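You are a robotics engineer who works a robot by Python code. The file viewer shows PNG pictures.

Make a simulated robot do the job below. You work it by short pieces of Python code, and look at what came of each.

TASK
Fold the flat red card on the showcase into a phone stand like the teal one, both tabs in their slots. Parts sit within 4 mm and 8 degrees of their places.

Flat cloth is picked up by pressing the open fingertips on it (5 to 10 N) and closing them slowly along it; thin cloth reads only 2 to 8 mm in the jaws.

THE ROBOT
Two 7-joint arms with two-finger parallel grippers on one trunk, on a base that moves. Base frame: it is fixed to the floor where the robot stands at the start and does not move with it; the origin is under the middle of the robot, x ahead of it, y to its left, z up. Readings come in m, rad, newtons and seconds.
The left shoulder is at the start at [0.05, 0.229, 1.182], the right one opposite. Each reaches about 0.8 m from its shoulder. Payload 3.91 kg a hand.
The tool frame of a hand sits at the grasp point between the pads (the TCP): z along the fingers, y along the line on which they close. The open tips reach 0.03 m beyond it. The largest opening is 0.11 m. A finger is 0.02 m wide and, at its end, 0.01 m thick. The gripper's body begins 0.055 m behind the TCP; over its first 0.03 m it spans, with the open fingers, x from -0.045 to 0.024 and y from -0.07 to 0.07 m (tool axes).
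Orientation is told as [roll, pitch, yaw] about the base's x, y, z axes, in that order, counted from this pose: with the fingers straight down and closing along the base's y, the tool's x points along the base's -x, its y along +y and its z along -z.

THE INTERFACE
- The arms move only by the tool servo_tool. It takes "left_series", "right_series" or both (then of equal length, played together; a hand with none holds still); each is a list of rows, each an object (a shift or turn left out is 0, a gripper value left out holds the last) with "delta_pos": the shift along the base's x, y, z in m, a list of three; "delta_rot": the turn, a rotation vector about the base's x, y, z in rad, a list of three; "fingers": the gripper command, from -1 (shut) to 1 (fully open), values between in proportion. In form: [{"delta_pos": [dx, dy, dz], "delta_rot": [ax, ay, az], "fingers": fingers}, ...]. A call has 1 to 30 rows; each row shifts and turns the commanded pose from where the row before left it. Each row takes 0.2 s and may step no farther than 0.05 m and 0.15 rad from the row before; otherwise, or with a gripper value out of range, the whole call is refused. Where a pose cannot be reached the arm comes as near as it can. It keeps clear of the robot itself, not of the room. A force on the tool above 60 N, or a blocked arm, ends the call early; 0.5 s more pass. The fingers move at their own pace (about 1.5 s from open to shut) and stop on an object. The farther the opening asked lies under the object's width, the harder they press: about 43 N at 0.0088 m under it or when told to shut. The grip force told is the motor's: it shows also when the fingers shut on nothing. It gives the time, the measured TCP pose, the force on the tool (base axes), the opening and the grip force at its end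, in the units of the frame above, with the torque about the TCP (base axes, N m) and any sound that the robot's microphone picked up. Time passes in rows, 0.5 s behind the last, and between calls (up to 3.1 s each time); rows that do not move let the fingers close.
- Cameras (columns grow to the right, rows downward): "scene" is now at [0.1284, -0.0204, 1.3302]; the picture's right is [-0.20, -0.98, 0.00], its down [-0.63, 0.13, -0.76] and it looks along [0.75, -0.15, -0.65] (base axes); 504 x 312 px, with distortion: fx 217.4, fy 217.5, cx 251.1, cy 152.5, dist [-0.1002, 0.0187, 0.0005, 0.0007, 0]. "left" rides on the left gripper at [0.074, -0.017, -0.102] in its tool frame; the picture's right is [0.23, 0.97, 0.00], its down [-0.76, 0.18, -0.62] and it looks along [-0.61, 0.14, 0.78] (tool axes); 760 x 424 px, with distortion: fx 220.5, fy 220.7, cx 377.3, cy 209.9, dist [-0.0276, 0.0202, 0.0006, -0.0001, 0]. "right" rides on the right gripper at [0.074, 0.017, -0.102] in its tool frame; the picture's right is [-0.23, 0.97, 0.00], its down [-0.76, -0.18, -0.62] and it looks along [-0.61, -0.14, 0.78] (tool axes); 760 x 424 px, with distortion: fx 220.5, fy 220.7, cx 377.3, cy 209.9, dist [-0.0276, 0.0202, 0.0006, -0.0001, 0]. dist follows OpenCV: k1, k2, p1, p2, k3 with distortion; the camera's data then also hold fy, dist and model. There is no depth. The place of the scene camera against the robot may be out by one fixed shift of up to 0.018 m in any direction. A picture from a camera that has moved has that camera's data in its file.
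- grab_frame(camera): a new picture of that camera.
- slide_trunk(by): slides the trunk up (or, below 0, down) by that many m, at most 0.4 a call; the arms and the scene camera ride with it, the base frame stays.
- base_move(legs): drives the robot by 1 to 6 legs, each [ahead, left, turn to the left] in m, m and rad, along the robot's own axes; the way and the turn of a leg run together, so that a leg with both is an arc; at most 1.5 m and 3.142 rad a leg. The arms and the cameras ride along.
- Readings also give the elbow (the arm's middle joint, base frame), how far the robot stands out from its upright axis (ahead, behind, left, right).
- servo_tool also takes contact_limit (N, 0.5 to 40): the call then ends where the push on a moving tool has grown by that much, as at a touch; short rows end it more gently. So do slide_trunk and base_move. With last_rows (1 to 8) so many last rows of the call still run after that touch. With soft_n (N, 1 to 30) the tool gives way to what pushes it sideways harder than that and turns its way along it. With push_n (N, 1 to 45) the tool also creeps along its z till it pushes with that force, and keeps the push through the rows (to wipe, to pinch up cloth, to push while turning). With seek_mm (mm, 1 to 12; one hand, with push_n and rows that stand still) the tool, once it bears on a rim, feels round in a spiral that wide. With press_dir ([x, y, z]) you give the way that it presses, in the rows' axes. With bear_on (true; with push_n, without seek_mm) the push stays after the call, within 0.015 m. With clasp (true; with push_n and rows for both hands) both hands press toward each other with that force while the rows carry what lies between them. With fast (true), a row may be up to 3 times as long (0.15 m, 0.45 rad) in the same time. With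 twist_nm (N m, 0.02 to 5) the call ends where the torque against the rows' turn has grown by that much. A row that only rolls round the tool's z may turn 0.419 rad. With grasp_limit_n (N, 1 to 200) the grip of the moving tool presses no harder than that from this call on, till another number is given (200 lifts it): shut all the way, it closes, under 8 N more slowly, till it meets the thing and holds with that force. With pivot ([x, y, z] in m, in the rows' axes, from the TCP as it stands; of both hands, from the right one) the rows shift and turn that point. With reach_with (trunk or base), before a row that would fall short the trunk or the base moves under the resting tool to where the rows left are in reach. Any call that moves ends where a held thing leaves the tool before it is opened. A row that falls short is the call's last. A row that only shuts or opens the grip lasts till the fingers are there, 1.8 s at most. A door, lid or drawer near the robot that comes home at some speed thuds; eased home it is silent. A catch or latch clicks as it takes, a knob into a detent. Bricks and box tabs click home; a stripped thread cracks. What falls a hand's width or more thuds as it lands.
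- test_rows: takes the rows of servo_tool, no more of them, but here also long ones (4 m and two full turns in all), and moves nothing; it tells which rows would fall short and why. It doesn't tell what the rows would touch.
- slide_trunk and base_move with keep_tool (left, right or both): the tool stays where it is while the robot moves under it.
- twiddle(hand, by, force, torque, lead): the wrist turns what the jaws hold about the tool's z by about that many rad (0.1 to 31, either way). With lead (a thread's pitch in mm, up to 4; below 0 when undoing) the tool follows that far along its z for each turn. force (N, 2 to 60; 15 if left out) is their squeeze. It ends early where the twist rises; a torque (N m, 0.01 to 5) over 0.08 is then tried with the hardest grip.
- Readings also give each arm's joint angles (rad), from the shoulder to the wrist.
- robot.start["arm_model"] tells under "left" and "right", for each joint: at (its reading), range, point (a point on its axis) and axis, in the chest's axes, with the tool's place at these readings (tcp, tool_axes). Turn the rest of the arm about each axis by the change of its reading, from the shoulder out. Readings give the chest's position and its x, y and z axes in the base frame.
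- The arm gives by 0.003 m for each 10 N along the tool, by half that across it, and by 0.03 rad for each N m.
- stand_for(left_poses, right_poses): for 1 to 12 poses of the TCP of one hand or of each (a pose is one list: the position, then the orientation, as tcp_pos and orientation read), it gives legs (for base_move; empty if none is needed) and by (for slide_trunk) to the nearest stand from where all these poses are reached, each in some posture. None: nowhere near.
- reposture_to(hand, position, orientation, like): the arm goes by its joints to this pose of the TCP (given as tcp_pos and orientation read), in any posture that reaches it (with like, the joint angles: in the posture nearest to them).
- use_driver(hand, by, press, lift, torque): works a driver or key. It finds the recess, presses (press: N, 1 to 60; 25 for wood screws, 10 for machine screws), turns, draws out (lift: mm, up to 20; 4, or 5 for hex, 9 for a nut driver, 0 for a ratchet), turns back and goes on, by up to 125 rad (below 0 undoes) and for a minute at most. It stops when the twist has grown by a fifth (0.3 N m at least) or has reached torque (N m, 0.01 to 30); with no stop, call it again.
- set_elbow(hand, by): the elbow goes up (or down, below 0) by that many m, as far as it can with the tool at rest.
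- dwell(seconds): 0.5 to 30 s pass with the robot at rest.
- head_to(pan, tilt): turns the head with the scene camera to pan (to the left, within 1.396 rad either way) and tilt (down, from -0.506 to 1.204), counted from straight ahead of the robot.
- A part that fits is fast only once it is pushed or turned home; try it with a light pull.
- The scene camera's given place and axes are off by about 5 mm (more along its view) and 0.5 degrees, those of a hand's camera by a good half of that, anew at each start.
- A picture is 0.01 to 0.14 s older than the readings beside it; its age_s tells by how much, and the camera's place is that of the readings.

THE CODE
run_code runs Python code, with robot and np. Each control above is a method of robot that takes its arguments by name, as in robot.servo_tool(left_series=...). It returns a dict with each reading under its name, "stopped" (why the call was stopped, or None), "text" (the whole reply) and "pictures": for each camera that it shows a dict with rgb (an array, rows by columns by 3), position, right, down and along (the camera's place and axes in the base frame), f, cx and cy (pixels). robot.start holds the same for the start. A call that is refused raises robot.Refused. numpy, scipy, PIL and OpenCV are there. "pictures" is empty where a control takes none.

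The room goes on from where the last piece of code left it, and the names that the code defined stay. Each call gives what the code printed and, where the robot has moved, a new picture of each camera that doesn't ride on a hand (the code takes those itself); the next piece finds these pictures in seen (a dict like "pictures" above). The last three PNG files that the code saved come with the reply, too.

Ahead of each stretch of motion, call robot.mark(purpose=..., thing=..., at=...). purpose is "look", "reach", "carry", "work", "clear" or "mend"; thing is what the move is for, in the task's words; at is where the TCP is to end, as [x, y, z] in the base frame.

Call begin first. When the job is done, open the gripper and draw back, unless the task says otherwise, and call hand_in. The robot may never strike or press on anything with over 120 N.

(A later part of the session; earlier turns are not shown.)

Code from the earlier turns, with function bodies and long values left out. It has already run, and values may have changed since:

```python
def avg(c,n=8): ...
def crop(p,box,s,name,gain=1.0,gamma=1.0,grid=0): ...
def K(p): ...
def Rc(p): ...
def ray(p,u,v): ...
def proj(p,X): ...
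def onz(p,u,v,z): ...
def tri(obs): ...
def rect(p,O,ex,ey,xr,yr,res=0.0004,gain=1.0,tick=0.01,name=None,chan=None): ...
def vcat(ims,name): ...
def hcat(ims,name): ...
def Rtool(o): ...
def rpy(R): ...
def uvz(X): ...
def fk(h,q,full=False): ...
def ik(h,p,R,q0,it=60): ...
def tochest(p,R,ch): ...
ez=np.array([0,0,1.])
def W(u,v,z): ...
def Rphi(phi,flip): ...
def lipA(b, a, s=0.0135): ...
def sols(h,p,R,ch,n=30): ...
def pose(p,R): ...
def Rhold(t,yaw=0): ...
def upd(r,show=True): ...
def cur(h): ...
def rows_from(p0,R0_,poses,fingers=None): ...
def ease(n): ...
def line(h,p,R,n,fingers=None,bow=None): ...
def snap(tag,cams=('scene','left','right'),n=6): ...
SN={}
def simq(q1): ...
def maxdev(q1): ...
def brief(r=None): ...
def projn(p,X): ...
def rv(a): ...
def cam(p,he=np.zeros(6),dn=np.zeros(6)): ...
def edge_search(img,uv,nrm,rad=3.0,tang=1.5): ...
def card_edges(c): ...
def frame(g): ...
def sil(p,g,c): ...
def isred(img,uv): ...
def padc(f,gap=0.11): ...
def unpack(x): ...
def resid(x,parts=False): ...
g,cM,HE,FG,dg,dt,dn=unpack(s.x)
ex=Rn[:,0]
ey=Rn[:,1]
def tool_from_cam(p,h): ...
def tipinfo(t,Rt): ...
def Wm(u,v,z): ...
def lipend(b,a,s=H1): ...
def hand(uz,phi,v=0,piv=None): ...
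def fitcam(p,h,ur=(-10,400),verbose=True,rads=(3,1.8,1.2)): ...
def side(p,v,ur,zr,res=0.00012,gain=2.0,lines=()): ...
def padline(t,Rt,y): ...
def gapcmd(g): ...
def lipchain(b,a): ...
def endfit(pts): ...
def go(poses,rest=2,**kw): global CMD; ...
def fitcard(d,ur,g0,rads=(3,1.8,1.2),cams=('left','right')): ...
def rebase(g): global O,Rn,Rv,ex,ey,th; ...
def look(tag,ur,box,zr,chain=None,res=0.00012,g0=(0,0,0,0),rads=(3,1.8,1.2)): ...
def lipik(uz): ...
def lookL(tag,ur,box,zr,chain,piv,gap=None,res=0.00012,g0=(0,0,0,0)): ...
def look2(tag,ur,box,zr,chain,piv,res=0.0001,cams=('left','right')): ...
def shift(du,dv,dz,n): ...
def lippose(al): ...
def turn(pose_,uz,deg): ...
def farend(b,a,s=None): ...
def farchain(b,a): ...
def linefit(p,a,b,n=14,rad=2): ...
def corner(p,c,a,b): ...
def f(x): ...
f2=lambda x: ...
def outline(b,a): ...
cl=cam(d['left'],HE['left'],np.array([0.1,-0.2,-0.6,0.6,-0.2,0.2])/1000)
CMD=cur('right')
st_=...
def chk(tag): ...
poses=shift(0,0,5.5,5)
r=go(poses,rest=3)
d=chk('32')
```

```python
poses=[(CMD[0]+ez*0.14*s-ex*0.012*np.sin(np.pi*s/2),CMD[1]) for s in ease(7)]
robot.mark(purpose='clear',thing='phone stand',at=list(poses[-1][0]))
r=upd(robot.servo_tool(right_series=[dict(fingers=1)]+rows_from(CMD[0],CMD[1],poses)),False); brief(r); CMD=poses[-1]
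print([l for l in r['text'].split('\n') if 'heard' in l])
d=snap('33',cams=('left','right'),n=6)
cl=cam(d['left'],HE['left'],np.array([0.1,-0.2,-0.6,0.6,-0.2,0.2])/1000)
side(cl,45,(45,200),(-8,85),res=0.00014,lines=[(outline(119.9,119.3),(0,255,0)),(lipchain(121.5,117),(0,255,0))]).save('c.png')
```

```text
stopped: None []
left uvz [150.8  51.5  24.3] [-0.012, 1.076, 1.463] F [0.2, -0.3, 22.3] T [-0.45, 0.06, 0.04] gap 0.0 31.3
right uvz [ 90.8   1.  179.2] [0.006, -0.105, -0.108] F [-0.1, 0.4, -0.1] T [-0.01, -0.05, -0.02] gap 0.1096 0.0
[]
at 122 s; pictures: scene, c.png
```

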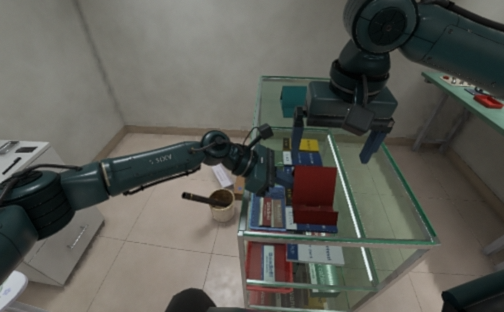

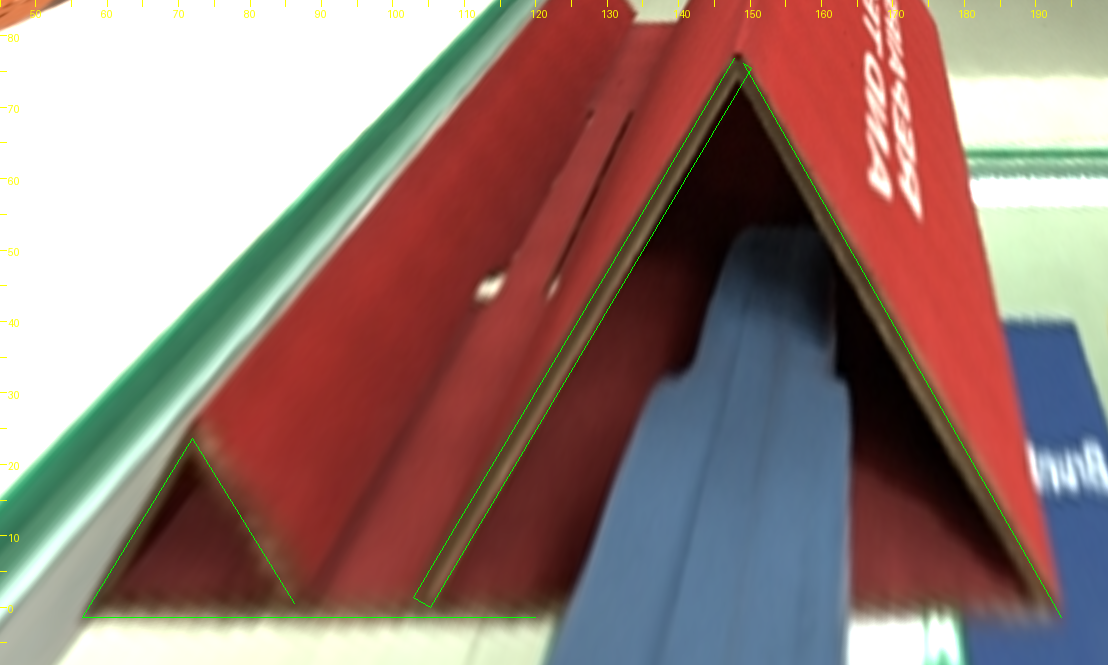

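```python
steps=[(0,7),(0,7),(3,3),(9,3),(16,6),(21,11),(22,16),(19,18),(12,14),(5,6),(1,1)]
rl=[dict(delta_pos=[float(x) for x in (ey*a+ez*b)/1000]) for a,b in steps]; rl[7]['fingers']=1
rl+= [dict(fingers=1)]
print(robot.test_rows(left_series=rl)['text'])
robot.mark(purpose='clear',thing='phone stand',at=list(cur('left')[0]+ey*0.108+ez*0.08))
r=upd(robot.servo_tool(left_series=rl),False); brief(r); print([l for l in r['text'].split('\n') if 'heard' in l])
d=snap('34',n=8)
crop(d['left'],(230,80,560,270),4,'a.png',gain=1.5); crop(d['scene'],(230,60,450,260),5,'b.png',gain=1.6)
cl=cam(d['left'],HE['left'])
side(cl,45,(45,200),(-8,85),res=0.00014,lines=[(outline(119.9,119.3),(0,255,0)),(lipchain(121.5,117),(0,255,0))]).save('c.png')
S2=d['scene']; print('teal corner then',onz(SN['0']['scene'],255.8,94.3,0.938),'projects now to',proj(S2,onz(SN['0']['scene'],255.8,94.3,0.938)))
```

```text
every row is in reach
stopped: None []
left uvz [149.1 160.  104.3] [0.001, 1.05, 1.472] F [0.5, -0.5, -0.1] T [0.01, -0.01, 0.04] gap 0.1073 1.2
right uvz [ 91.6   0.  177.6] [0.006, -0.103, -0.108] F [0.6, 1.0, 1.0] T [0.04, 0.0, 0.02] gap 0.1096 0.1
[]
teal corner then [ 0.9381 -0.2066  0.938 ] projects now to [[307.7072 117.1445]]
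at 125 s; pictures: scene, a.png, b.png, c.png
```

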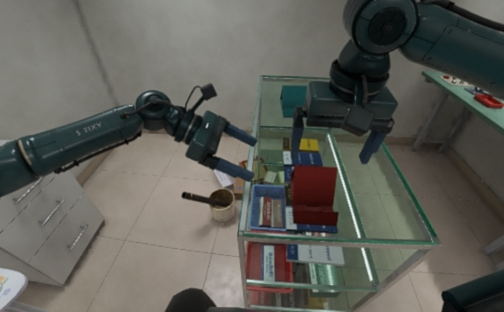

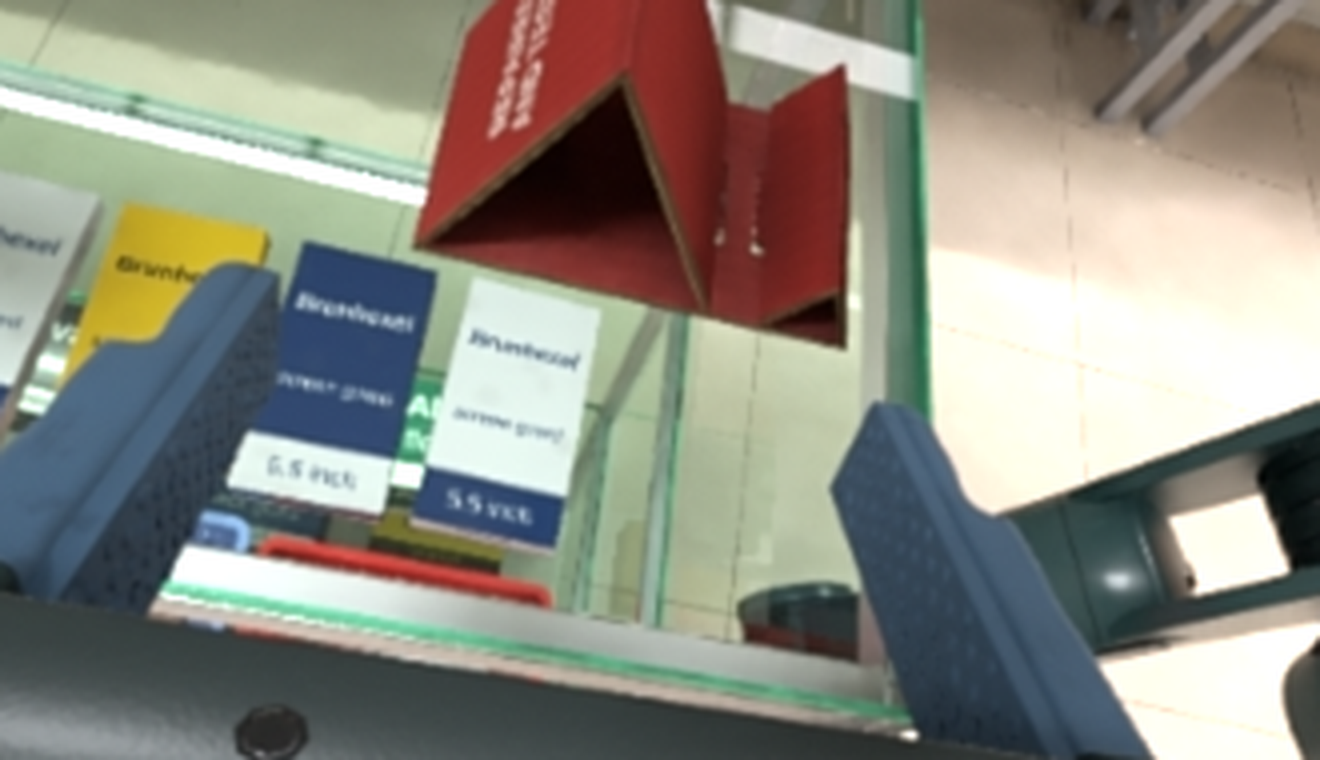

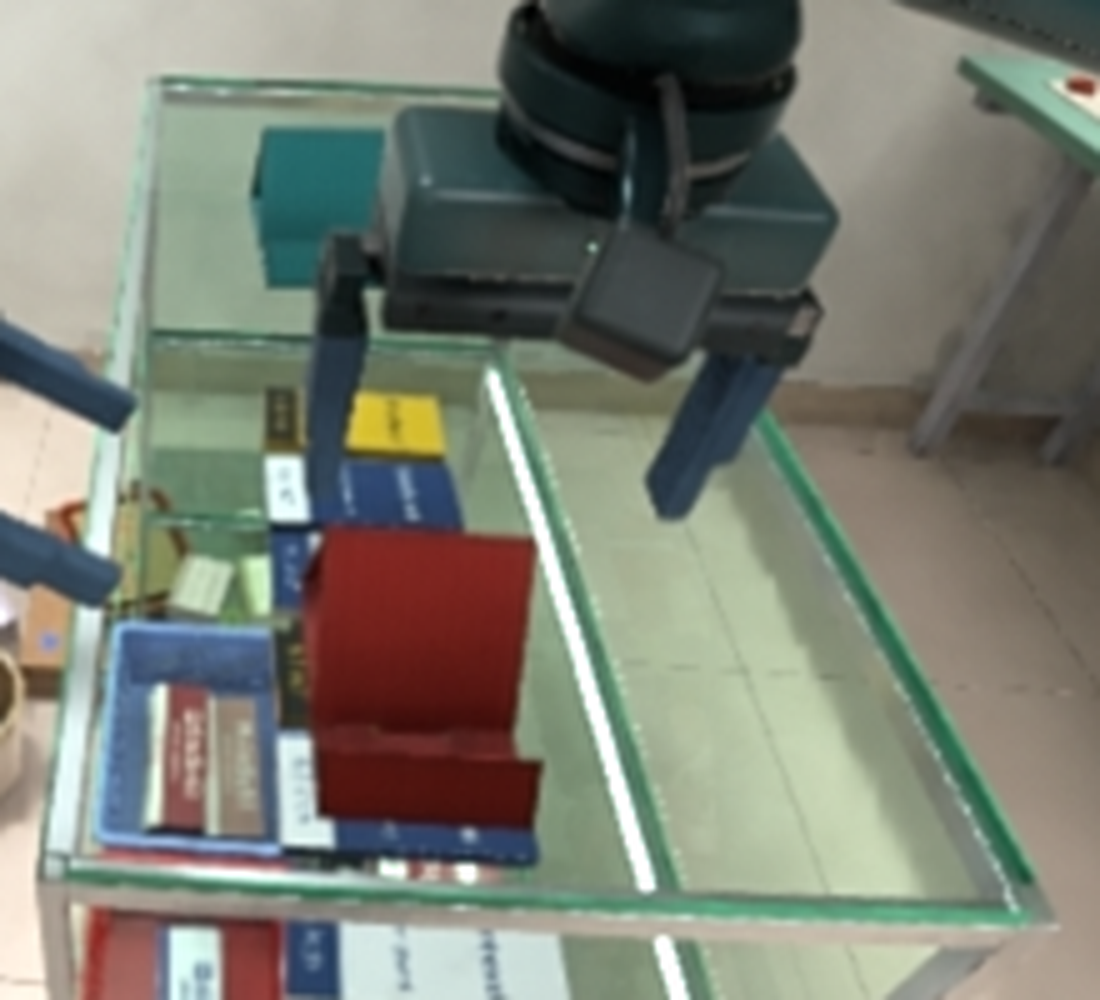

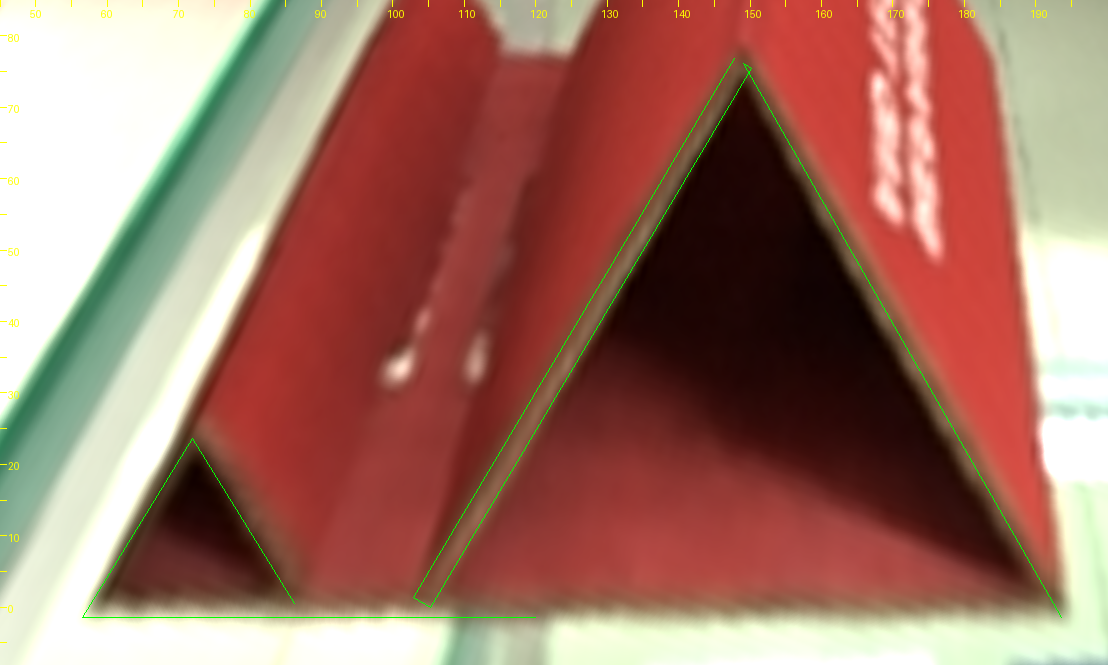

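Request:
hand_in()

```text
Handed in.
```

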